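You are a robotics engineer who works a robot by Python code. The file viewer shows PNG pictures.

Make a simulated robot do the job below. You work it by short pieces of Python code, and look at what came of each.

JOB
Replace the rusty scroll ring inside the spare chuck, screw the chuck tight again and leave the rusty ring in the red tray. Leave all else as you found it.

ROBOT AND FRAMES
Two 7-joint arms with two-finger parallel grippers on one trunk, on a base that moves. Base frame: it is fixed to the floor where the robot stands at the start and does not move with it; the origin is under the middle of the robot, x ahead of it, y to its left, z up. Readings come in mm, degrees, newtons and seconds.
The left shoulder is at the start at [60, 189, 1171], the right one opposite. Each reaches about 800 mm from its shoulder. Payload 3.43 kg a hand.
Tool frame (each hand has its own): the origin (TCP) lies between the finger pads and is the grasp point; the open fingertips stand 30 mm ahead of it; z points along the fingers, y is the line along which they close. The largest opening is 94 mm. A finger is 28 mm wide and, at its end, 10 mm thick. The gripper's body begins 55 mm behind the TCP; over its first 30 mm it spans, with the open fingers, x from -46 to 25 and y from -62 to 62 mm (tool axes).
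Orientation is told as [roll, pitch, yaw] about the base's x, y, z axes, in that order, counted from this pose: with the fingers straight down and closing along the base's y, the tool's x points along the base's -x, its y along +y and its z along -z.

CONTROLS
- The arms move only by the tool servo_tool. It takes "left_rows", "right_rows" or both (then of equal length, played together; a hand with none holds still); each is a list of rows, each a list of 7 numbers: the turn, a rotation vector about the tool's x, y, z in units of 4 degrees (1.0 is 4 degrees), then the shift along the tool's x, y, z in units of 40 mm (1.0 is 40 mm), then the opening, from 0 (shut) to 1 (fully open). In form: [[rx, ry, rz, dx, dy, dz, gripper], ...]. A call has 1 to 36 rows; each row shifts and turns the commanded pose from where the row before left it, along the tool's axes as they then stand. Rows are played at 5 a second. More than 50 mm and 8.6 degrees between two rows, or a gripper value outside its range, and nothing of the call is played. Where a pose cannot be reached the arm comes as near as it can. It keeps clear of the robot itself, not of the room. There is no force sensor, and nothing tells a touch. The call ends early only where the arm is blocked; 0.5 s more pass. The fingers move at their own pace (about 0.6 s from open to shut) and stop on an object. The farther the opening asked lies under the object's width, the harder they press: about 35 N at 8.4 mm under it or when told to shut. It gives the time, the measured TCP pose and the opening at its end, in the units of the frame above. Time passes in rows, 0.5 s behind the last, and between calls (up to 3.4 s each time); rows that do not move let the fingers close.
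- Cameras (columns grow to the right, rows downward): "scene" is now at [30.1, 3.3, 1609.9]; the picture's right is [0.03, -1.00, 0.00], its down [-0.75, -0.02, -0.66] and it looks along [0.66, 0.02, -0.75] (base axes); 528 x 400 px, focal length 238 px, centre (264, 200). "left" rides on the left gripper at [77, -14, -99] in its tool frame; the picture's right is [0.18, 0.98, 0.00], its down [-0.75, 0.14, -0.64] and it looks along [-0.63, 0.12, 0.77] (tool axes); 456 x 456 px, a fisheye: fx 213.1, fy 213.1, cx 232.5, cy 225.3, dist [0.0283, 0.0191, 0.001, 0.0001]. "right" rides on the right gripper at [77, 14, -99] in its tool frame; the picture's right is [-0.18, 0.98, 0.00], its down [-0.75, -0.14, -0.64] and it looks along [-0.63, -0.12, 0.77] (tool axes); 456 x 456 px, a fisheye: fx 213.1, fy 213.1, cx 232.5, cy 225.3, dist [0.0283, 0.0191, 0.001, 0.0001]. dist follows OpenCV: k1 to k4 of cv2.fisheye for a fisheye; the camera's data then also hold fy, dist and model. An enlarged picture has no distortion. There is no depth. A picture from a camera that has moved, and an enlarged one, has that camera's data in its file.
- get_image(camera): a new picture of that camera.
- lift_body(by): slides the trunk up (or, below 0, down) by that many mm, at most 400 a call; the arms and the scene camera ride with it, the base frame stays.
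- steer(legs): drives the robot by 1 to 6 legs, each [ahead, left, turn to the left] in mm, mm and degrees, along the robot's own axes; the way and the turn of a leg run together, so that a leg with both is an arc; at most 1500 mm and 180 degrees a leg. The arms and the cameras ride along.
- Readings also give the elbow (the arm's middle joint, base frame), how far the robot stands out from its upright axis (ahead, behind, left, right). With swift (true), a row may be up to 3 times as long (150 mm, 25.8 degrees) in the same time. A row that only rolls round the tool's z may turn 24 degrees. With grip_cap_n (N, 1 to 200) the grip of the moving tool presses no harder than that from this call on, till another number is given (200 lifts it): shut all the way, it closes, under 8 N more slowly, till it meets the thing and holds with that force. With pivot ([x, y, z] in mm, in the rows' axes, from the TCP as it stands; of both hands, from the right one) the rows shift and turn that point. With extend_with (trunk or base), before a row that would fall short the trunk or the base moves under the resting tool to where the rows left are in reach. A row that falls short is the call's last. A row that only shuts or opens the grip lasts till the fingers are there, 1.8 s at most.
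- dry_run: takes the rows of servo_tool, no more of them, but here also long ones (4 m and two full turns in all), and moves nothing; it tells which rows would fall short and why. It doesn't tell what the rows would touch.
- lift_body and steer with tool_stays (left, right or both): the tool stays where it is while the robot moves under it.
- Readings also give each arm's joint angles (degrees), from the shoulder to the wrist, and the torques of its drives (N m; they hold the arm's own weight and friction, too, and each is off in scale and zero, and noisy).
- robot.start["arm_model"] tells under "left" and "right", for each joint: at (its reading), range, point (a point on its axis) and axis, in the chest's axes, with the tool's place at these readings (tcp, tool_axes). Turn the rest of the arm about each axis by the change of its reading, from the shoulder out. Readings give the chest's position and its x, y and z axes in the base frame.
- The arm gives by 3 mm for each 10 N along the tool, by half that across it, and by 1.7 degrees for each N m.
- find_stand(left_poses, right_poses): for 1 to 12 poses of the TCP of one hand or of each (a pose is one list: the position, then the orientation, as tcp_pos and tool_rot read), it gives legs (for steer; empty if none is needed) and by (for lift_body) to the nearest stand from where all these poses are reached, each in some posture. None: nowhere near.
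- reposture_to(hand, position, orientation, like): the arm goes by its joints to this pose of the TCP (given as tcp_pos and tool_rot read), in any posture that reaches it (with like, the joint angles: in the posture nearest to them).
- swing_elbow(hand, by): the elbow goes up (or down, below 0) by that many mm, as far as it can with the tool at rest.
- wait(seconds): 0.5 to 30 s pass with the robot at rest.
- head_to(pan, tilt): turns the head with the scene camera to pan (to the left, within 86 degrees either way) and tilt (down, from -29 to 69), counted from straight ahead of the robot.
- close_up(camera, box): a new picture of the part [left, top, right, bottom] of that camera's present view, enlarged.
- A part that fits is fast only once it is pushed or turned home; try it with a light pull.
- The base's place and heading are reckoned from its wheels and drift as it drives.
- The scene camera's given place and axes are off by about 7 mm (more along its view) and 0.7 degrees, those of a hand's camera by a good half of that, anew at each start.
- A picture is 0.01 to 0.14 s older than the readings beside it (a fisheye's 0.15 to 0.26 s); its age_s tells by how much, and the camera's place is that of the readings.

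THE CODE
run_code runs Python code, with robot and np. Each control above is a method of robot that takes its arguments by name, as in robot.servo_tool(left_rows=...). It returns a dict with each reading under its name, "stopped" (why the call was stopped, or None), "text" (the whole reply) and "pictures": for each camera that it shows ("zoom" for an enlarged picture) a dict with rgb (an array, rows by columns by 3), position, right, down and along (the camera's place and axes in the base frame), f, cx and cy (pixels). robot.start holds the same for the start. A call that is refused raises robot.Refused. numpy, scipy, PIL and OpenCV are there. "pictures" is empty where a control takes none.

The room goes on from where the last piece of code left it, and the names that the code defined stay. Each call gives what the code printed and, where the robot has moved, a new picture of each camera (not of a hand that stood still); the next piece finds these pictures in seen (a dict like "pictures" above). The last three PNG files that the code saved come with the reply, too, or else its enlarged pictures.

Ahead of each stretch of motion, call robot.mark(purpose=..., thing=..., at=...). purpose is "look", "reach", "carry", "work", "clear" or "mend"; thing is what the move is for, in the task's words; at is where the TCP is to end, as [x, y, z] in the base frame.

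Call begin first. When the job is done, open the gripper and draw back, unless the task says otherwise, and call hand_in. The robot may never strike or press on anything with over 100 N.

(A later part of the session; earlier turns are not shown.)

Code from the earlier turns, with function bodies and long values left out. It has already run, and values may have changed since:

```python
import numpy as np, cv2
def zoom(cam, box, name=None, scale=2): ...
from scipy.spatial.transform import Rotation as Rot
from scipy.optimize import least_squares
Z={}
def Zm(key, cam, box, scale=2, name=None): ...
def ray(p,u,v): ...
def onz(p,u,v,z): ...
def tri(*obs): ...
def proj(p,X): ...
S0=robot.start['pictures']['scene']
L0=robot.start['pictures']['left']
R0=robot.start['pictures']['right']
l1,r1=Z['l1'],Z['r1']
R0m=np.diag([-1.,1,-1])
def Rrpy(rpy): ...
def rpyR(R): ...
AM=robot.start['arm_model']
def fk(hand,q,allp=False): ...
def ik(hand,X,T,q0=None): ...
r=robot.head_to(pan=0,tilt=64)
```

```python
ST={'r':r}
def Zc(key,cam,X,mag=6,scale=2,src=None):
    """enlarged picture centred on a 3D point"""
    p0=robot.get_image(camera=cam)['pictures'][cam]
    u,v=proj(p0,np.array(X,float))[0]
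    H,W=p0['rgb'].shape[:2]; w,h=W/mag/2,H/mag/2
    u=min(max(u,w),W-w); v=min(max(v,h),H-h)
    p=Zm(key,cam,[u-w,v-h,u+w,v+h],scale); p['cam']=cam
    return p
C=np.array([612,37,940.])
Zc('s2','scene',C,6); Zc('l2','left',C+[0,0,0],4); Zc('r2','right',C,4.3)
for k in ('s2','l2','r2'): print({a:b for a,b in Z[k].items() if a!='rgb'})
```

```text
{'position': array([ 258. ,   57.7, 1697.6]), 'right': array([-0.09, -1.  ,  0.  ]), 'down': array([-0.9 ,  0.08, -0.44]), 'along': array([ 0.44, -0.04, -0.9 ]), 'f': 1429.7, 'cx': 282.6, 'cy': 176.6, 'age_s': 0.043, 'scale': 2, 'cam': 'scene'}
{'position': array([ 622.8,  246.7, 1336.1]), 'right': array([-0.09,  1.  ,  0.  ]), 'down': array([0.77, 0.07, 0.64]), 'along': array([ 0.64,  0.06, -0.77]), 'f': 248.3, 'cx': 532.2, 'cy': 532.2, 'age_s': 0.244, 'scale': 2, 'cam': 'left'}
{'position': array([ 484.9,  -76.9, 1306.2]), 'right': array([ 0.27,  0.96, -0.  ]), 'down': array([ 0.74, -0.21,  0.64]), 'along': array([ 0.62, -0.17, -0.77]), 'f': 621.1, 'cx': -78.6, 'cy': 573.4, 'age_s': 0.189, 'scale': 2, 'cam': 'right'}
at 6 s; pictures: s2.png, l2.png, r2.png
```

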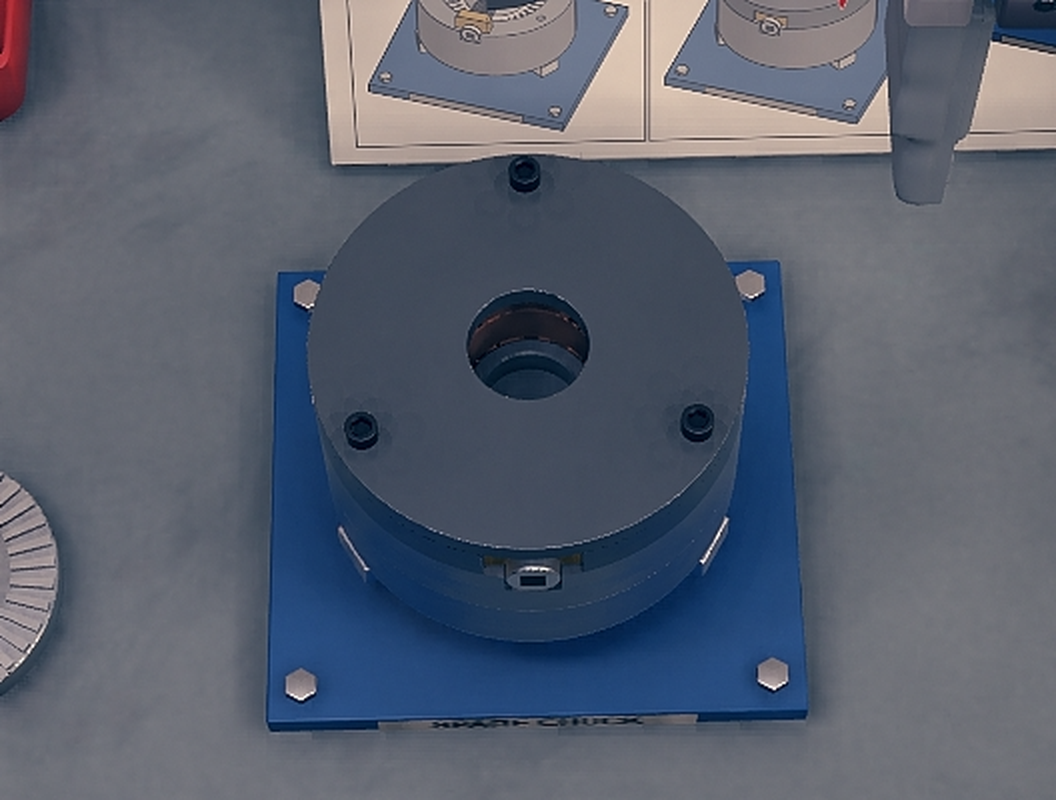

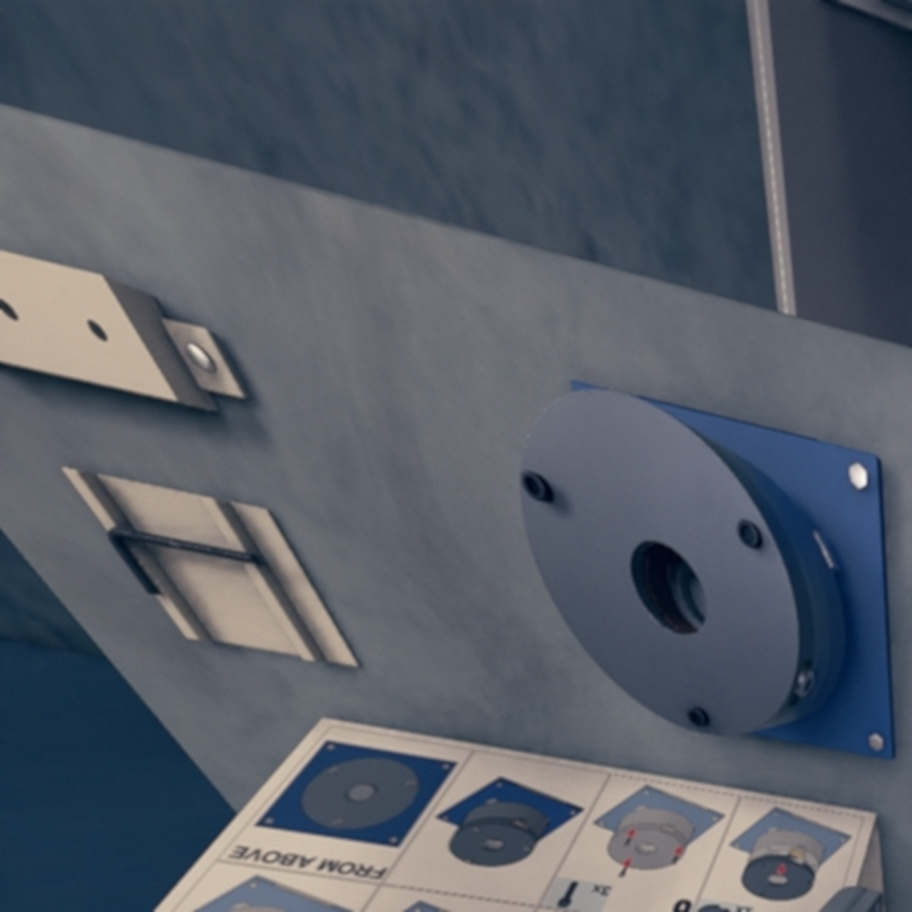

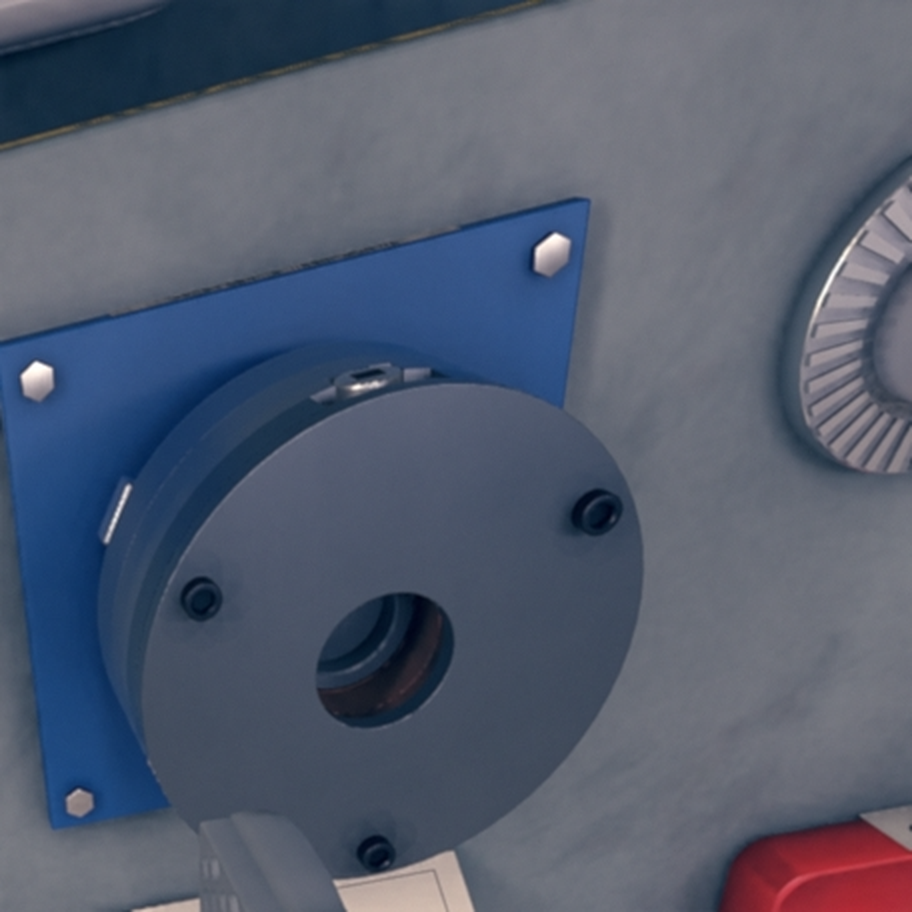

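```python
K=np.array([590,-320,870.])
Zc('s3','scene',K,6); Zc('r3','right',K,5.5); Zc('l3','left',[600,340,870],2.6)
```

```text
at 6 s; pictures: s3.png, r3.png, l3.png
```

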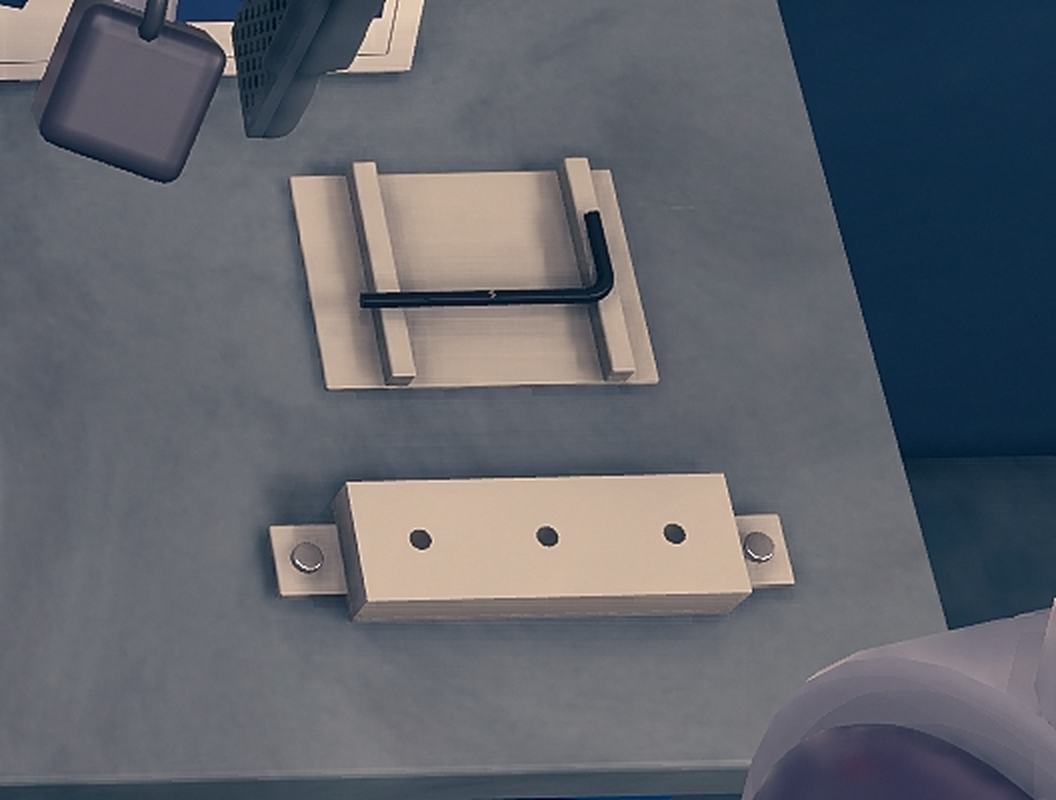

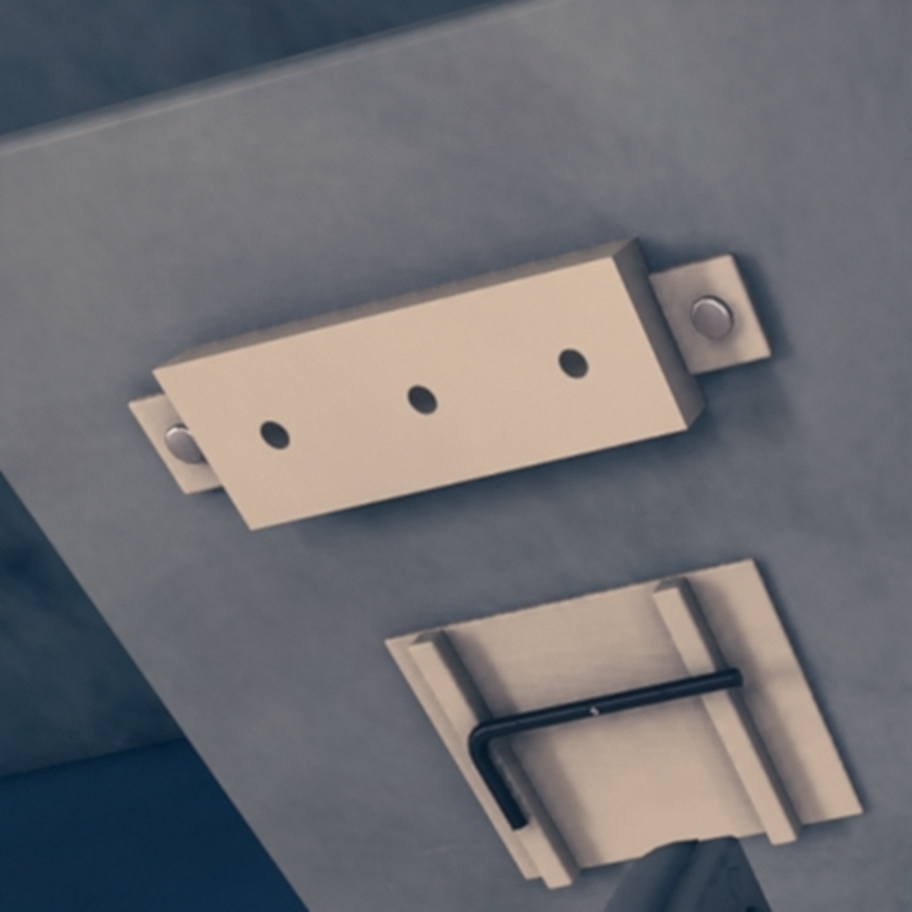

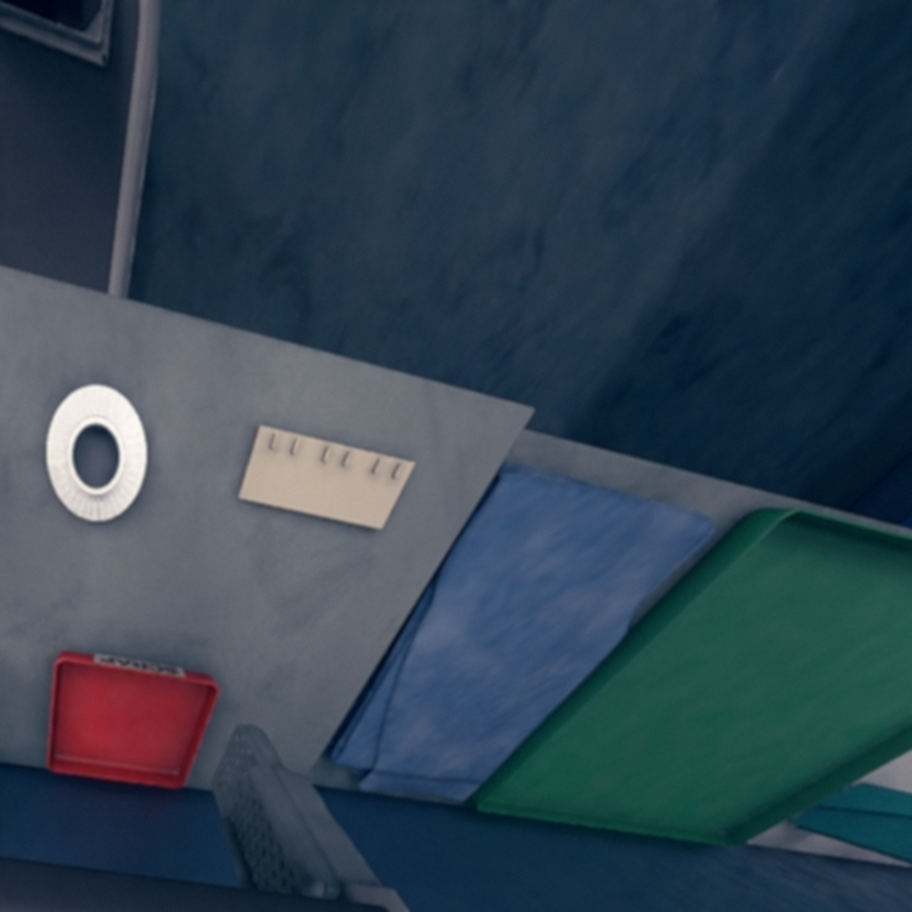

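```python
for k in Z:
    Z[k]['cam']={'s':'scene','l':'left','r':'right'}[k[0]]
    Z[k]['old']=k[1:] in ('0','1')
OBS=[]
def ob(k,**pts):
    global OBS
    for n,uv in pts.items():
        OBS=[o for o in OBS if not(o[0]==k and o[1]==n)]
        if uv is not None: OBS.append((k,n,float(uv[0]),float(uv[1])))
ob('s0',bFR=(872,556),bFL=(496,527),bBR=(892,293),SR=(821,299),SL=(561,282),SF=(713,132.5))
ob('l0',bFR=(163,328),bBL=(517,630),SR=(96,560))
ob('r0',bFR=(90,390),bFL=(392,362))
ob('l1',H1=(214,364),H2=(40,326),kFL=(249,308),kBL=(346,449),pFL=(475,545),pBL=(603,740),pFR=(65,465),kb=(400,380))
ob('r1',H1=(448,293),kFL=(521,214),kBL=(569,351),pFL=(600,415),kb=(612,231))
ob('s2',bFL=(300.5,684),bFR=(772.5,673),bBR=(750,283.5),SL=(360.5,427),SR=(697,419),SF=(524,171))
ob('l2',bFL=(859,476),bBL=(876,742),SR=(535,486),SL=(748,534),SF=(697,716),H1=(97,330),kb=(199,356),pFL=(267,509),pBL=(357,665),pFR=(63,467),kFL=(103,275),kBL=(177,401))
ob('r2',bFL=(552,255),bFR=(37,381),bBR=(80,803),SL=(599,512),SR=(202,599),SF=(377,854))
ob('s3',H1=(420.5,539),H2=(547.5,536.5),H3=(675,533.5),kb=(307.5,555),kFL=(366,602),kBL=(346,482),kBR=(723,474),kFR=(752,592),pFL=(326,388),pBL=(290,177),pFR=(659,381),keytip=(361,300),keyshort=(592,212),key5=(492,294))
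ob('r3',H1=(573,364),H2=(422.5,400),H3=(275,435.5),kb=(711,318),kFL=(611,257),kBL=(686,429),kBR=(251,530),kFR=(152,371),pFL=(752,560),pBL=(863,812),pFR=(385,640),keytip=(740,678),keyshort=(520,827),key5=(594,711))
ob('l1',keytip=(445,623),keyshort=(212,646))
LEVEL=[['bFL','bFR','bBL','bBR'],['SL','SR','SF'],['H1','H2','H3','kFL','kBL','kBR','kFR'],['pFL','pBL','pFR']]
CAL={c:np.zeros(6) for c in ('scene','left','right')}; ODO=np.zeros(3); PT={}; DV={}
def cor(p,cal=None,odo=None,dv=None):
    c=(CAL[p['cam']] if cal is None else cal)
    if dv is not None: c=c+dv
    Rc=np.stack([p['right'],p['down'],p['along']],1); u_,_,vt=np.linalg.svd(Rc); Rc=u_@vt
    pos=np.array(p['position'])+Rc@c[:3]; Rc=Rc@Rot.from_rotvec(np.radians(c[3:])).as_matrix()
    if p.get('old'):
        o=ODO if odo is None else odo; Rz=Rot.from_euler('z',o[2],degrees=True).as_matrix(); pos=Rz@pos+[o[0],o[1],0]; Rc=Rz@Rc
    q=dict(p); q.update(position=pos,right=Rc[:,0],down=Rc[:,1],along=Rc[:,2]); return q
EXTRA=[]
def BA(show=True):
    global ODO,PT
    names=sorted({o[1] for o in OBS}); names=[n for n in names if sum(o[1]==n for o in OBS)>1]
    obs=[o for o in OBS if o[1] in names]; keys=sorted({o[0] for o in obs})
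    vid={k:(Z[k]['cam'],)+tuple(np.round(Z[k]['position'],1)) for k in keys}; views=sorted(set(vid.values()))
    X0=np.array([PT[n] if n in PT else tri(*[(cor(Z[k]),u,v) for k,m,u,v in obs if m==n])[0] for n in names])
    cams=['scene','left','right']; nv=len(views)
    byk={k:([names.index(o[1]) for o in obs if o[0]==k],np.array([o[2:] for o in obs if o[0]==k])) for k in keys}
    sig={'scene':np.array([5,5,8,.5,.5,.5]),'left':np.array([2.5,2.5,3.5,.3,.3,.3])}; sig['right']=sig['left']
    def f(x):
        cal=dict(zip(cams,x[:18].reshape(3,6))); odo=x[18:21]; dv=x[21:21+6*nv].reshape(nv,6); X=x[21+6*nv:].reshape(-1,3); res=[]
        for k in keys:
            q=cor(Z[k],cal[Z[k]['cam']],odo,dv[views.index(vid[k])]); i,uv=byk[k]
            res.append(((proj(q,X[i])-uv)/1.2).ravel())
        for c in cams: res.append(cal[c]/sig[c])
        res.append(odo/[10,10,1]); res.append((dv/[.15,.15,.15,.04,.04,.04]).ravel())
        for g in LEVEL:
            z=np.array([X[names.index(n),2] for n in g if n in names])
            if len(z)>1: res.append((z-z.mean())/0.1)
        for e in EXTRA: res.append(np.atleast_1d(e(cal,dict(zip(names,X)))))
        return np.concatenate(res)
    x0=np.r_[np.concatenate([CAL[c] for c in cams]),ODO,np.zeros(6*nv),X0.ravel()]
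    s=least_squares(f,x0,loss='soft_l1',f_scale=2,x_scale='jac',max_nfev=40)
    for i,c in enumerate(cams): CAL[c]=s.x[6*i:6*i+6]
    ODO=s.x[18:21]; PT.update(dict(zip(names,s.x[21+6*nv:].reshape(-1,3))))
    for k in keys: DV[k]=s.x[21:21+6*nv].reshape(nv,6)[views.index(vid[k])]
    sd=np.sqrt(np.diag(np.linalg.pinv(s.jac.T@s.jac)))
    if show:
        for i,c in enumerate(cams): print(c,CAL[c],'sd',sd[6*i:6*i+6])
        print('odo',ODO)
        for j,n in enumerate(names): print(n,PT[n],sd[21+6*nv+3*j:][:3])
        for k in keys:
            i,uv=byk[k]; e=np.linalg.norm(proj(cor(Z[k],dv=DV[k]),np.array([PT[names[j]] for j in i]))-uv,axis=1)
            print(k,'rms %.1f'%np.sqrt((e**2).mean()),'worst',names[i[e.argmax()]],'%.1f'%e.max(),'dv',DV[k])
BA()
```

```text
scene [  3.85  -1.91 -23.66   0.45  -0.2   -0.01] sd [2.87 2.84 3.39 0.18 0.2  0.16]
left [ 0.62  2.18  7.8  -0.16  0.05 -0.4 ] sd [1.95 2.04 3.71 0.14 0.16 0.15]
right [-0.92 -3.22 -7.52  0.2   0.08  0.17] sd [1.94 2.1  3.36 0.16 0.16 0.15]
odo [-4.89  1.   -0.21]
H1 [ 551.55 -282.18  876.64] [2.69 3.05 4.88]
H2 [ 548.91 -322.24  876.63] [2.74 3.26 4.88]
H3 [ 546.36 -362.48  876.63] [2.79 3.48 4.88]
SF [682.45  31.48 972.18] [2.68 2.07 4.4 ]
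SL [601.75  85.27 972.18] [2.5  1.99 4.4 ]
SR [595.63 -11.72 972.2 ] [2.51 2.07 4.4 ]
bBL [701.01 104.43 870.44] [2.76 2.18 4.85]
bBR [691.42 -43.63 870.44] [2.73 2.33 4.85]
bFL [562.69 113.51 870.44] [2.44 2.11 4.85]
bFR [553.09 -34.65 870.43] [2.47 2.2  4.85]
kBL [ 572.82 -263.5   876.63] [2.69 2.96 4.88]
kBR [ 565.04 -383.61  876.63] [2.84 3.59 4.88]
kFL [ 532.79 -260.59  876.62] [2.65 2.95 4.87]
kFR [ 525.05 -381.08  876.63] [2.81 3.59 4.88]
kb [ 553.53 -250.07  863.54] [2.65 2.92 4.94]
key5 [ 635.4  -327.54  874.02] [3.14 3.77 6.01]
keyshort [ 663.93 -370.37  870.31] [2.99 3.58 5.14]
keytip [ 639.33 -286.08  869.18] [2.83 3.14 5.06]
pBL [ 692.36 -276.73  858.73] [2.92 3.07 5.09]
pFL [ 613.   -271.25  858.7 ] [2.75 3.05 5.09]
pFR [ 606.02 -381.15  858.72] [2.89 3.64 5.09]
l0 rms 1.3 worst SR 1.9 dv [ 0.03  0.    0.01  0.01 -0.   -0.01]
l1 rms 0.9 worst kb 1.3 dv [ 0.03  0.    0.01  0.01 -0.   -0.01]
l2 rms 0.9 worst kb 1.3 dv [-0.03  0.   -0.   -0.01  0.    0.  ]
r0 rms 0.4 worst bFL 0.5 dv [-0.03  0.03 -0.02 -0.02 -0.02  0.01]
r1 rms 0.7 worst kFL 1.1 dv [-0.03  0.03 -0.02 -0.02 -0.02  0.01]
r2 rms 1.1 worst bBR 1.6 dv [ 0.03 -0.04  0.01  0.03  0.02 -0.  ]
r3 rms 0.6 worst pFR 1.3 dv [ 0.03 -0.04  0.01  0.03  0.02 -0.  ]
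s0 rms 0.7 worst bBR 1.1 dv [ 0.    0.02  0.   -0.01  0.   -0.01]
s2 rms 0.6 worst bFL 1.2 dv [ 0.   -0.02 -0.01  0.02 -0.    0.01]
s3 rms 0.7 worst kb 1.6 dv [ 0.   -0.02 -0.01  0.02 -0.    0.01]
at 6 s; pictures: none, as the robot has not moved
```

```python
def pose(r,h): return np.array(r[h+'_tcp_pos'],float), Rrpy(r[h+'_tool_rot'])
def toolcam(p,r,h):
    X,T=pose(r,h); return T.T@(p['position']-X), T.T@np.stack([p['right'],p['down'],p['along']],1)
for h,k in (('left','l2'),('right','r2')):
    a,b=toolcam(Z[k],r,h); print(h,a,np.round(b.T,4).tolist())
X,T=pose(r,'right')
Zc('rfA','right',X+T@[0,-47,20],6); Zc('rfB','right',X+T@[0,47,20],6)
for k,y in (('rfA',-47),('rfB',47)):
    print(k,proj(cor(Z[k]),np.array([X+T@[x,y,30] for x in (14,-14)])),proj(Z[k],np.array([X+T@[x,y,30] for x in (14,-14)])))
Zc('sfR','scene',X+T@[0,0,0],6)
print(proj(cor(Z['sfR']),np.array([X+T@[x,y,30] for y in (47,-47) for x in (14,-14)])))
```

```text
left [ 76.27 -13.83 -98.32] [[0.181, 0.9835, 0.0014], [-0.7558, 0.14, -0.6398], [-0.6295, 0.1148, 0.7686]]
right [ 77.41  15.21 -99.63] [[-0.1855, 0.9827, -0.0002], [-0.7522, -0.1421, -0.6435], [-0.6323, -0.1192, 0.7655]]
rfA [[489.4  282.71]
 [631.55 594.95]] [[442.75 205.17]
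 [596.15 539.45]]
rfB [[352.16 299.77]
 [350.31 647.37]] [[380.01 210.01]
 [374.04 584.91]]
[[259.46 573.38]
 [252.46 464.16]
 [690.55 573.59]
 [675.04 464.31]]
at 6 s; pictures: rfA.png, rfB.png, sfR.png
```

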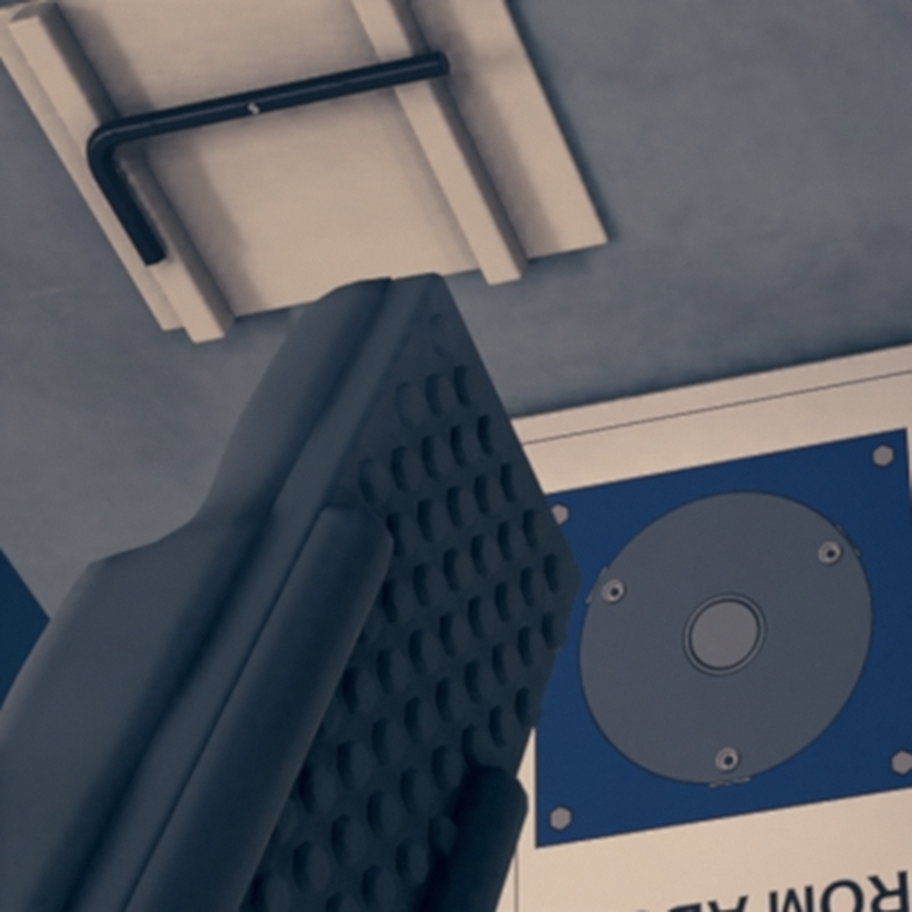

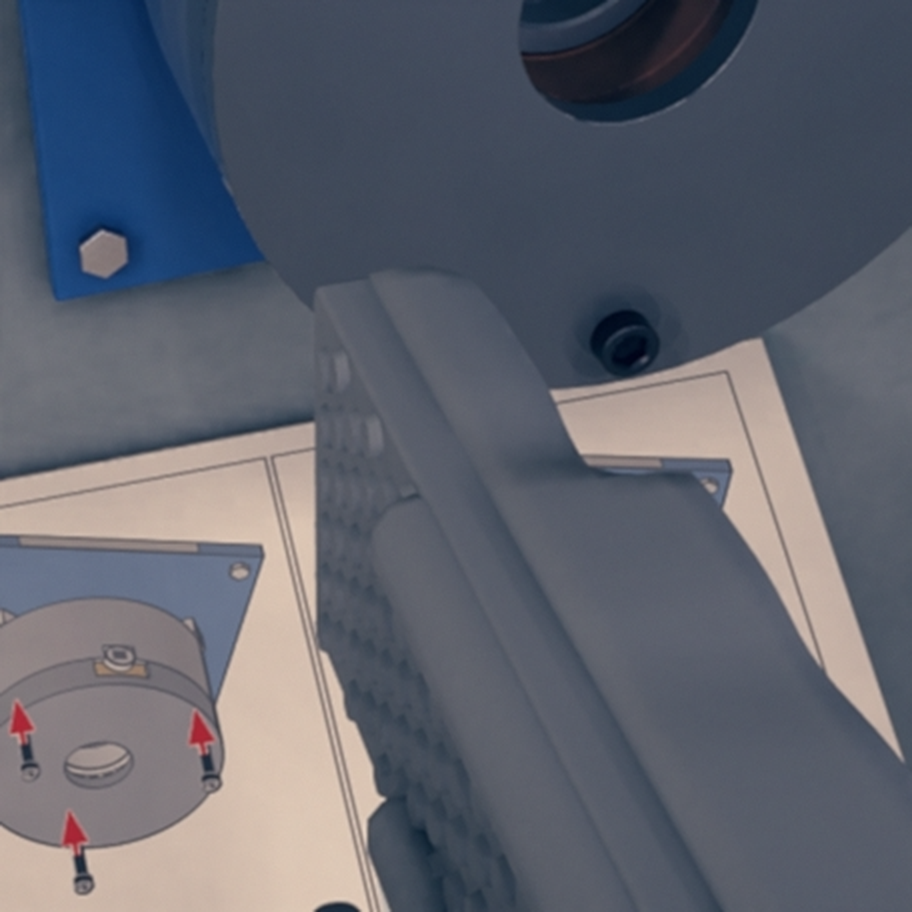

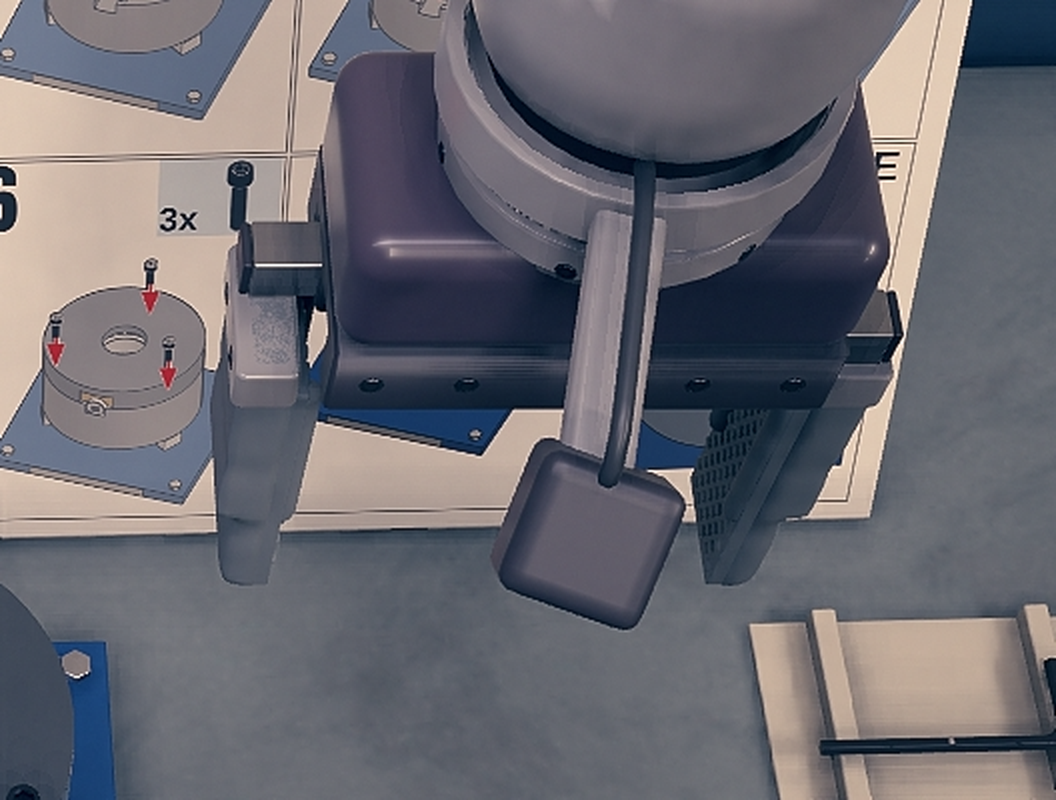

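```python
g=robot.get_image(camera='right'); print(g.keys()); print(g['text'])
for i in range(2):
    g=robot.get_image(camera='left'); print(g['pictures']['left']['position'],g['pictures']['left']['along'].tolist())
d=robot.dry_run(right_rows=[[0,0,0,0,0,0,1]]); print(d)
X,T=pose(r,'left')
Zc('lfA','left',X+T@[0,-47,20],6); Zc('lfB','left',X+T@[0,47,20],6)
Zc('sfL','scene',X+T@[0,0,0],6)
```

```text
dict_keys(['stopped', 'text', 'taken', 'pictures'])
taken
[ 622.8  246.7 1336.1] [0.6372, 0.0608, -0.7684]
[ 622.8  246.7 1336.1] [0.6372, 0.0608, -0.7684]
{'stopped': None, 'text': 'every row is in reach', 'every row is in reach': '', 'pictures': {}}
at 6 s; pictures: scene, lfA.png, lfB.png, sfL.png
```

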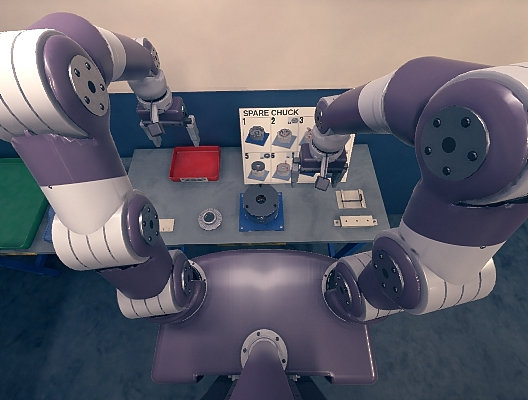

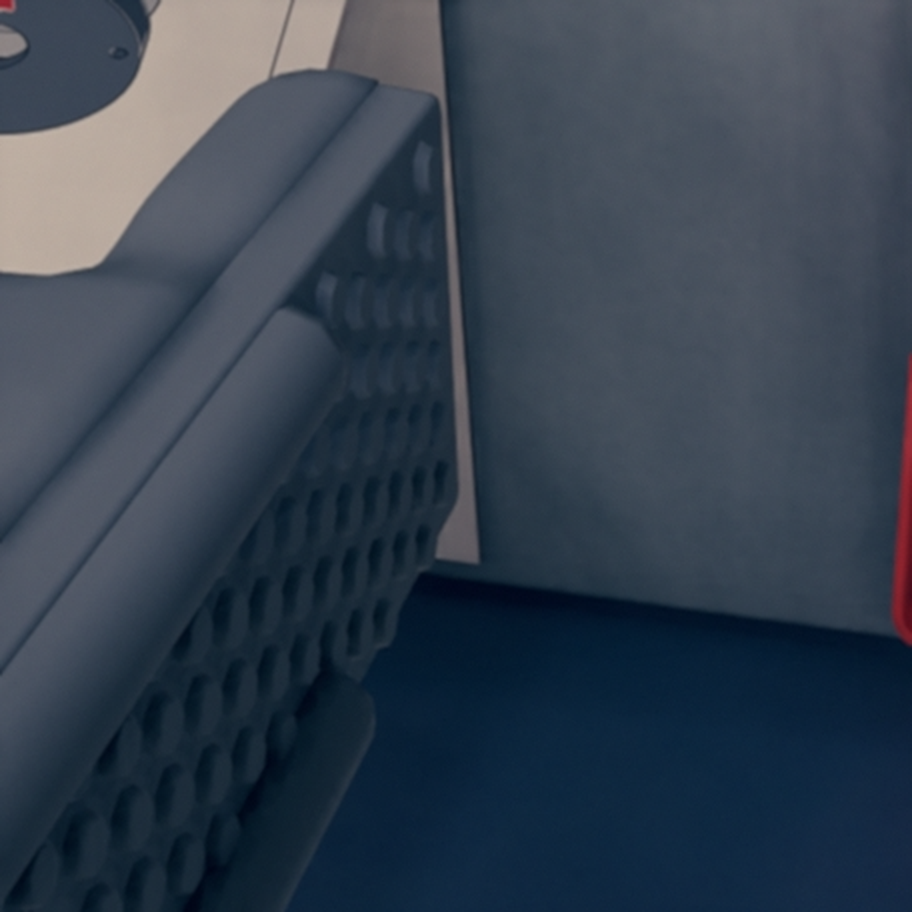

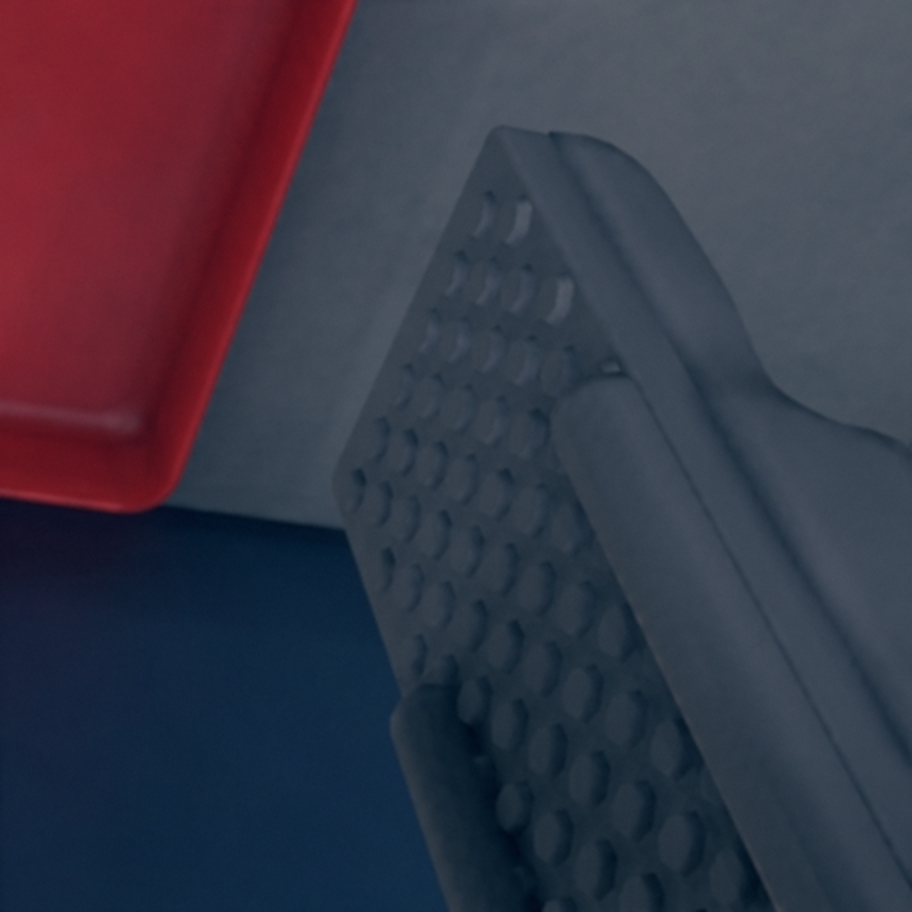

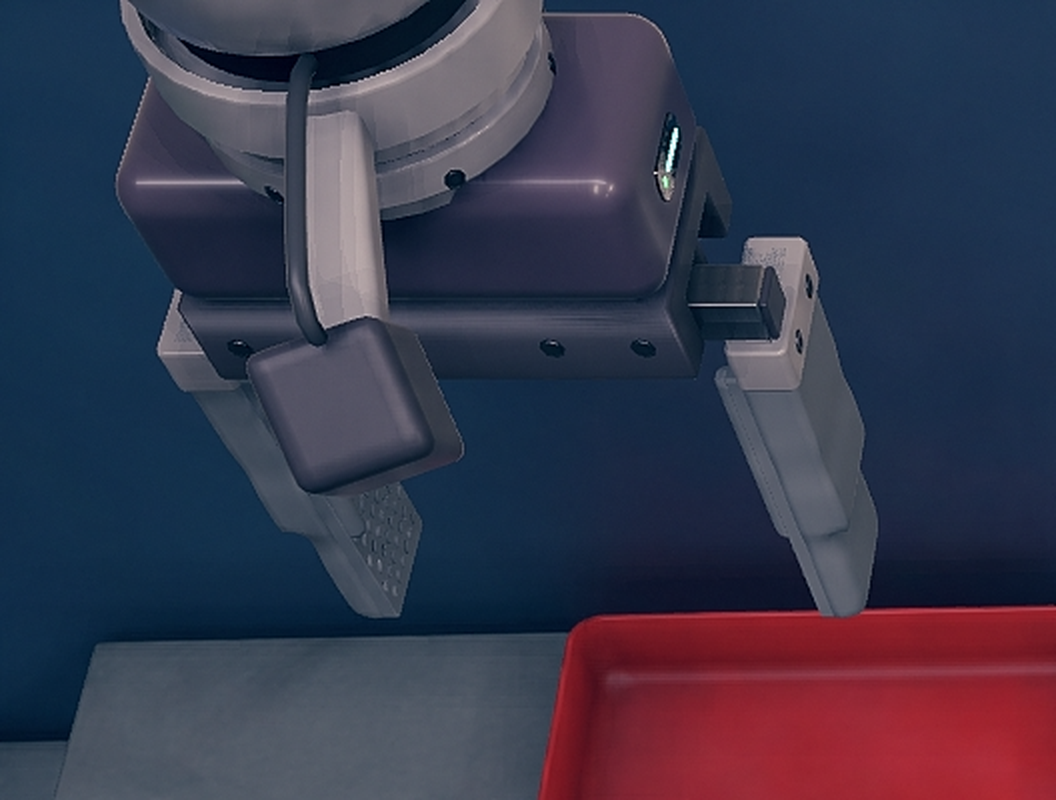

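```python
def mount(h):
    s=1 if h=='right' else -1; a=np.radians(10.5*s); t=np.radians(40)
    rt=np.array([-np.sin(a),np.cos(a),0]); al=np.array([-np.sin(t)*np.cos(a),-np.sin(t)*np.sin(a),np.cos(t)]); dn=np.cross(al,rt)
    return np.array([77,14.2*s,-99.]),np.stack([rt,dn,al],1)
def intool(p,cal=None):
    """picture with the camera's pose in its own tool frame"""
    m,Rm=mount(p['cam']); q=dict(p); q.update(position=m,right=Rm[:,0],down=Rm[:,1],along=Rm[:,2],old=False); return cor(q,cal)
def toolpose(p):
    m,Rm=mount(p['cam']); Rc=np.stack([p['right'],p['down'],p['along']],1); T=Rc@Rm.T; T=Rot.from_matrix(T).as_matrix(); return p['position']-T@m,T
FING=[('lfA',[13.8,-47.3,29.8],(439,97)),('lfA',[-13.8,-47.3,29.8],(458,497)),('lfB',[13.8,47.3,29.8],(495,127)),('lfB',[-13.8,47.3,29.8],(332,485)),
('rfA',[13.8,-47.3,29.8],(441,275)),('rfA',[-13.8,-47.3,29.8],(578,575)),('rfB',[13.8,47.3,29.8],(316,290)),('rfB',[-13.8,47.3,29.8],(319,648))]
def efing(cal,X): return np.concatenate([(proj(intool(Z[k],cal[Z[k]['cam']]),np.array(P))[0]-uv)/4 for k,P,uv in FING])
XL,TL=toolpose(Z['l2']); XR,TR=toolpose(Z['r2'])
SF_=[('sfL',XL+TL@[13.8,47.3,29.8],(399,617)),('sfL',XL+TL@[-13.8,47.3,29.8],(422,522)),('sfL',XL+TL@[13.8,-47.3,29.8],(820,611)),('sfR',XR+TR@[13.8,47.3,29.8],(268,583)),('sfR',XR+TR@[13.8,-47.3,29.8],(706,583))]
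def esf(cal,X): return np.concatenate([(proj(cor(Z[k],cal['scene']),P)[0]-uv)/4 for k,P,uv in SF_])
EXTRA=[efing,esf]
import inspect
VS=np.array([.6,.6,.6,.08,.08,.08])
def BA(show=True,only=None):
    global ODO,PT
    names=sorted({o[1] for o in OBS}); names=[n for n in names if sum(o[1]==n for o in OBS)>1]
    obs=[o for o in OBS if o[1] in names]; keys=sorted({o[0] for o in obs})
    vid={k:(Z[k]['cam'],)+tuple(np.round(Z[k]['position'],1)) for k in keys}; views=sorted(set(vid.values()))
    X0=np.array([PT[n] if n in PT else tri(*[(cor(Z[k]),u,v) for k,m,u,v in obs if m==n])[0] for n in names])
    cams=['scene','left','right']; nv=len(views)
    byk={k:([names.index(o[1]) for o in obs if o[0]==k],np.array([o[2:] for o in obs if o[0]==k])) for k in keys}
    sig={'scene':np.array([6,6,14,.5,.5,.5]),'left':np.array([3,3,8,.3,.3,.3])}; sig['right']=sig['left']
    def f(x):
        cal=dict(zip(cams,x[:18].reshape(3,6))); odo=x[18:21]; dv=x[21:21+6*nv].reshape(nv,6); X=x[21+6*nv:].reshape(-1,3); res=[]
        for k in keys:
            q=cor(Z[k],cal[Z[k]['cam']],odo,dv[views.index(vid[k])]); i,uv=byk[k]
            res.append(((proj(q,X[i])-uv)/1.2).ravel())
        for c in cams: res.append(cal[c]/sig[c])
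        res.append(odo/[10,10,1]); res.append((dv/VS).ravel())
        for g in LEVEL:
            z=np.array([X[names.index(n),2] for n in g if n in names])
            if len(z)>1: res.append((z-z.mean())/0.1)
        for e in EXTRA: res.append(np.atleast_1d(e(cal,dict(zip(names,X)))))
        return np.concatenate(res)
    x0=np.r_[np.concatenate([CAL[c] for c in cams]),ODO,np.zeros(6*nv),X0.ravel()]
    s=least_squares(f,x0,loss='soft_l1',f_scale=2,x_scale='jac',max_nfev=15)
    for i,c in enumerate(cams): CAL[c]=s.x[6*i:6*i+6]
    ODO=s.x[18:21]; PT.update(dict(zip(names,s.x[21+6*nv:].reshape(-1,3))))
    for k in keys: DV[k]=s.x[21:21+6*nv].reshape(nv,6)[views.index(vid[k])]
    sd=np.sqrt(np.diag(np.linalg.pinv(s.jac.T@s.jac)))
    if show:
        for i,c in enumerate(cams): print(c,CAL[c],'sd',sd[6*i:6*i+6])
        for j,n in enumerate(names):
            if only is None or n in only: print(n,PT[n],sd[21+6*nv+3*j:][:3])
        for k in keys:
            i,uv=byk[k]; e=np.linalg.norm(proj(cor(Z[k],dv=DV[k]),np.array([PT[names[j]] for j in i]))-uv,axis=1)
            print(k,'rms %.1f'%np.sqrt((e**2).mean()),'worst',names[i[e.argmax()]],'%.1f'%e.max(),'dv',DV[k])
BA()
print(efing(CAL,0)*4, esf(CAL,0)*4)
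```

```text
scene [  0.6   -4.69 -21.08   0.42  -0.15  -0.  ] sd [2.01 2.09 1.11 0.18 0.16 0.08]
left [ 2.27  2.86 10.37 -0.13 -0.1  -0.44] sd [0.35 0.37 0.36 0.14 0.12 0.09]
right [ 3.05 -2.57 -7.31  0.17 -0.02  0.1 ] sd [0.46 0.46 0.48 0.16 0.14 0.1 ]
H1 [ 553.1  -278.56  878.66] [1.07 1.31 1.53]
H2 [ 550.45 -318.52  878.65] [1.1  1.44 1.53]
H3 [ 547.89 -358.61  878.64] [1.14 1.6  1.52]
SF [683.66  33.89 973.35] [0.85 0.74 1.  ]
SL [603.35  87.51 973.35] [0.75 0.69 1.  ]
SR [597.22  -9.05 973.36] [0.76 0.71 0.99]
bBL [701.94 106.13 871.94] [1.24 0.94 1.29]
bBR [692.58 -41.04 871.94] [1.13 0.98 1.29]
bFL [564.42 115.54 871.94] [0.93 0.82 1.29]
bFR [554.82 -32.01 871.93] [0.94 0.85 1.29]
kBL [ 574.28 -259.95  878.64] [1.07 1.27 1.52]
kBR [ 566.48 -379.69  878.64] [1.17 1.68 1.52]
kFL [ 534.43 -257.01  878.62] [1.05 1.23 1.52]
kFR [ 526.65 -377.16  878.64] [1.16 1.66 1.52]
kb [ 555.08 -246.58  865.57] [1.06 1.24 1.55]
key5 [ 636.54 -323.75  876.13] [1.73 2.34 3.66]
keyshort [ 664.76 -366.24  872.81] [1.31 1.81 1.84]
keytip [ 640.42 -282.43  871.37] [1.18 1.45 1.68]
pBL [ 693.15 -273.11  861.03] [1.25 1.45 1.69]
pFL [ 614.2  -267.64  860.99] [1.12 1.38 1.69]
pFR [ 607.19 -377.19  861.03] [1.21 1.74 1.7 ]
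l0 rms 0.9 worst SR 1.2 dv [ 0.25  0.29 -0.12  0.01 -0.03 -0.03]
l1 rms 1.0 worst pFL 1.6 dv [ 0.25  0.29 -0.12  0.01 -0.03 -0.03]
l2 rms 0.8 worst kb 1.4 dv [-0.1  -0.13 -0.14 -0.02  0.02  0.02]
r0 rms 0.4 worst bFR 0.4 dv [-0.2   0.22 -0.12 -0.04 -0.02  0.02]
r1 rms 0.7 worst kFL 1.1 dv [-0.2   0.22 -0.12 -0.04 -0.02  0.02]
r2 rms 1.1 worst bBR 1.6 dv [ 0.13 -0.02  0.47  0.04  0.01  0.02]
r3 rms 0.6 worst pFR 1.1 dv [ 0.13 -0.02  0.47  0.04  0.01  0.02]
s0 rms 0.8 worst bBR 1.3 dv [ 0.05  0.3   0.08 -0.06  0.01 -0.03]
s2 rms 0.6 worst bFL 1.0 dv [-0.05  0.06 -0.11 -0.01 -0.01  0.  ]
s3 rms 0.7 worst kb 1.5 dv [-0.05  0.06 -0.11 -0.01 -0.01  0.  ]
[ 1.03 -2.87  1.67  7.31  0.14 -3.63 -3.5   1.21 -4.29 -2.21  4.16  9.27  1.53  1.5  -0.65 -9.73] [ 0.37 -2.54  1.08 -3.07 -0.59  3.21  0.51 -1.57 -1.25 -0.1 ]
at 6 s; pictures: none, as the robot has not moved
```

```python
from scipy.spatial.transform import Slerp
from scipy.ndimage import gaussian_filter1d
CMD={}
for h,k in (('left','l2'),('right','r2')):
    Xa,Ta=toolpose(Z[k]); Xb,Tb=pose(r,h); CMD[h]=[(Xa+Xb)/2,Rrpy([0,0.1,-5.05]),94.]
LOG=[]
def Rz(a): return Rot.from_euler('z',a,degrees=True).as_matrix()
def Rx(a): return Rot.from_euler('x',a,degrees=True).as_matrix()
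def Ry(a): return Rot.from_euler('y',a,degrees=True).as_matrix()
def Dn(yaw): return Rz(yaw)@R0m
def ang(A,B): return np.degrees(np.linalg.norm(Rot.from_matrix(A.T@B).as_rotvec()))
def plan(h,wps,v=40,w=7.8,n=None,blend=0.6,ease=True):
    """wps: list of (X,T,grip[,v]); None keeps the value. Gives list of poses, one a row."""
    P=[tuple(CMD[h])]; cost=[0.]
    for wp in wps:
        X,T,g=[P[-1][i] if wp[i] is None else wp[i] for i in range(3)]; X=np.array(X,float)
        vv=wp[3] if len(wp)>3 else v
        c=max(np.linalg.norm(X-P[-1][0])/vv,ang(P[-1][1],T)/w,abs(g-P[-1][2])/40,1e-3); P.append((X,T,g)); cost.append(cost[-1]+c)
    L=cost[-1]; ds=0.02; s=np.linspace(0,L,max(int(L/ds),2)+1)
    Xs=np.stack([np.interp(s,cost,[p[0][i] for p in P]) for i in range(3)],1); gs=np.interp(s,cost,[p[2] for p in P])
    q=Slerp(cost,Rot.from_matrix([p[1] for p in P]))(s).as_quat()
    for i in range(1,len(q)):
        if q[i]@q[i-1]<0: q[i]=-q[i]
    A=np.c_[Xs,q]
    if blend and len(P)>2:
        m=min(len(A)-1,int(4*blend/ds)); B=np.r_[2*A[0]-A[m:0:-1],A,2*A[-1]-A[-2:-m-2:-1]]; A=gaussian_filter1d(B,blend/ds,axis=0,mode='nearest')[m:m+len(A)]
    N=n or int(np.ceil(L+(1.5 if ease and L>1.5 else 0)-1e-6)) or 1
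    e=min(1.5,N/2,max(N-L,0)) if ease else 0
    t=np.linspace(0,N,N*50+1); vel=np.minimum(1,np.minimum(t,N-t)/e) if e>0.05 else np.ones_like(t)
    c=np.r_[0,np.cumsum((vel[1:]+vel[:-1])/2)]; c=c/c[-1]*L
    out=[]
    for k in range(1,N+1):
        sk=c[k*50]; a=np.array([np.interp(sk,s,A[:,i]) for i in range(7)]); out.append((a[:3],Rot.from_quat(a[3:]).as_matrix(),float(np.interp(sk,s,gs))))
    out[-1]=P[-1]; return out
def torows(h,poses):
    X,T,_=CMD[h]; rows=[]
    for X2,T2,g in poses:
        rv=np.degrees(Rot.from_matrix(T.T@T2).as_rotvec())/4; d=T.T@(X2-X)/40
        row=np.r_[rv,d,np.clip(g/94,0,1)]; row[np.abs(row)<1e-7]=0; rows.append([float(a) for a in row]); X,T=X2,T2
    return rows
def report(r,hands):
    for h in hands:
        X,T=pose(r,h); Xc,Tc,g=CMD[h]
        print(h,'t',r['time_s'],'pos',X,'err',X-Xc,'rot err',np.degrees(Rot.from_matrix(T@Tc.T).as_rotvec()),'w',r[h+'_gripper_width'],'\n   q',r[h+'_joint angles'],'tq',r[h+'_joint torques'],'chest z',r['chest position'][2])
def play(left=None,right=None,quiet=False,dry=False,**kw):
    pl={h:list(p) for h,p in (('left',left),('right',right)) if p}
    N=max(len(p) for p in pl.values())
    for p in pl.values(): p+=[p[-1]]*(N-len(p))
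    if dry:
        if N>36:
            idx=np.unique(np.linspace(0,N-1,36).round().astype(int)); pl={h:[p[i] for i in idx] for h,p in pl.items()}
        d=robot.dry_run(**{h+'_rows':torows(h,p) for h,p in pl.items()}); print('dry',N,d['text']); return d['text'].startswith('every row is in reach')
    for i in range(0,N,36):
        r=robot.servo_tool(**{h+'_rows':torows(h,p[i:i+36]) for h,p in pl.items()},**kw)
        for h,p in pl.items(): CMD[h]=list(p[i:i+36][-1])
        ST['r']=r; LOG.append(({h:tuple(CMD[h]) for h in CMD},{k:v for k,v in r.items() if k!='pictures'}))
        if r['stopped']:
            print('STOPPED',r['stopped']); print(r['text']); report(r,pl); raise RuntimeError('stopped')
    if not quiet: report(r,pl)
    return r
def go(h,wps,dry=False,quiet=False,kw={},**k): return play(**{h:plan(h,wps,**k)},dry=dry,quiet=quiet,**kw)
YT=-3.7; U=Rz(YT)[:,0]; V=Rz(YT)[:,1]; UP=np.array([0,0,1.])
KEYG=PT['keytip']-V*30.5; KEYG[2]=871.6+22.5
wp=[(KEYG+UP*110-U*10,Dn(YT+80),40),(KEYG+UP*45,Dn(YT+90),26)]
if go('right',wp,dry=True):
    robot.mark(purpose='reach',thing='hex key',at=KEYG.tolist())
    r=go('right',wp); print(r['pictures'].keys())
    p=robot.get_image(camera='right')['pictures']['right']; print(toolpose(p)[0]-CMD['right'][0],rpyR(toolpose(p)[1]))
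    Zc('r4','right',PT['key5'],2.5)
```

```text
dry 14 every row is in reach
right t 9.5 pos [ 636.9 -314.5  939. ] err [-1.55 -1.64 -0.1 ] rot err [-0.1   0.01 -0.3 ] w 26.0 
   q [22.2, 50.3, 22.1, 92.3, -0.3, 15.2, -113.1] tq [-0.01, -13.9, -7.47, -2.31, -0.02, 0.09, -0.02] chest z 1278.3
dict_keys([])
Traceback (most recent call last):
  File "code16", line 68, in <module>
    p=robot.get_image(camera='right')['pictures']['right']; print(toolpose(p)[0]-CMD['right'][0],rpyR(toolpose(p)[1]))
                                                                  ~~~~~~~~^^^
  File "code15", line 9, in toolpose
    m,Rm=mount(p['cam']); Rc=np.stack([p['right'],p['down'],p['along']],1); T=Rc@Rm.T; T=Rot.from_matrix(T).as_matrix(); return p['position']-T@m,T
               ~^^^^^^^
KeyError: 'cam'
at 10 s; pictures: scene, right
```

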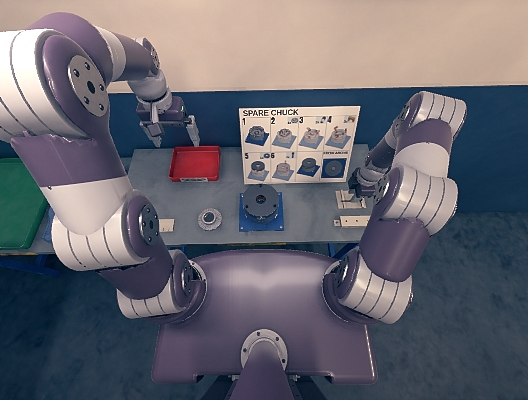

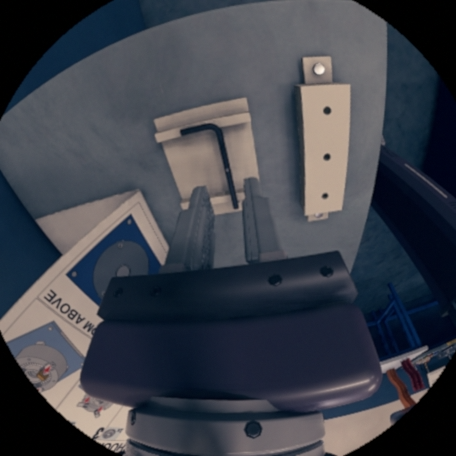

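```python
def img(cam):
    p=dict(robot.get_image(camera=cam)['pictures'][cam]); p['cam']=cam; return p
p=img('right'); print(toolpose(p)[0]-CMD['right'][0],rpyR(toolpose(p)[1]))
Zm('r4','right',[145,90,275,220]); Z['r4']['cam']='right'
Zm('r5','right',[240,50,410,220]); Z['r5']['cam']='right'
Zc('s4','scene',[640,-310,900],6)
for k in ('r4','r5'):
    print(k,{n:np.round(proj(cor(Z[k]),PT[n])[0]).tolist() for n in PT if n[0] in 'kpH'})
```

```text
[-1.59 -2.62 -0.42] [ 0.05  0.08 86.06]
r4 {'H1': [1187.0, 761.0], 'H2': [1218.0, 507.0], 'H3': [1259.0, 159.0], 'kBL': [1050.0, 883.0], 'kBR': [1087.0, -18.0], 'kFL': [1302.0, 847.0], 'kFR': [1494.0, -113.0], 'kb': [1143.0, 875.0], 'key5': [586.0, 616.0], 'keyshort': [284.0, 354.0], 'keytip': [630.0, 832.0], 'pBL': [367.0, 900.0], 'pFL': [792.0, 835.0], 'pFR': [702.0, 108.0]}
r5 {'H1': [285.0, 827.0], 'H2': [302.0, 689.0], 'H3': [325.0, 499.0], 'kBL': [211.0, 893.0], 'kBR': [231.0, 403.0], 'kFL': [348.0, 874.0], 'kFR': [452.0, 351.0], 'kb': [261.0, 889.0], 'key5': [-42.0, 748.0], 'keyshort': [-206.0, 606.0], 'keytip': [-18.0, 866.0], 'pBL': [-161.0, 903.0], 'pFL': [70.0, 867.0], 'pFR': [22.0, 471.0]}
at 10 s; pictures: r4.png, r5.png, s4.png
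```

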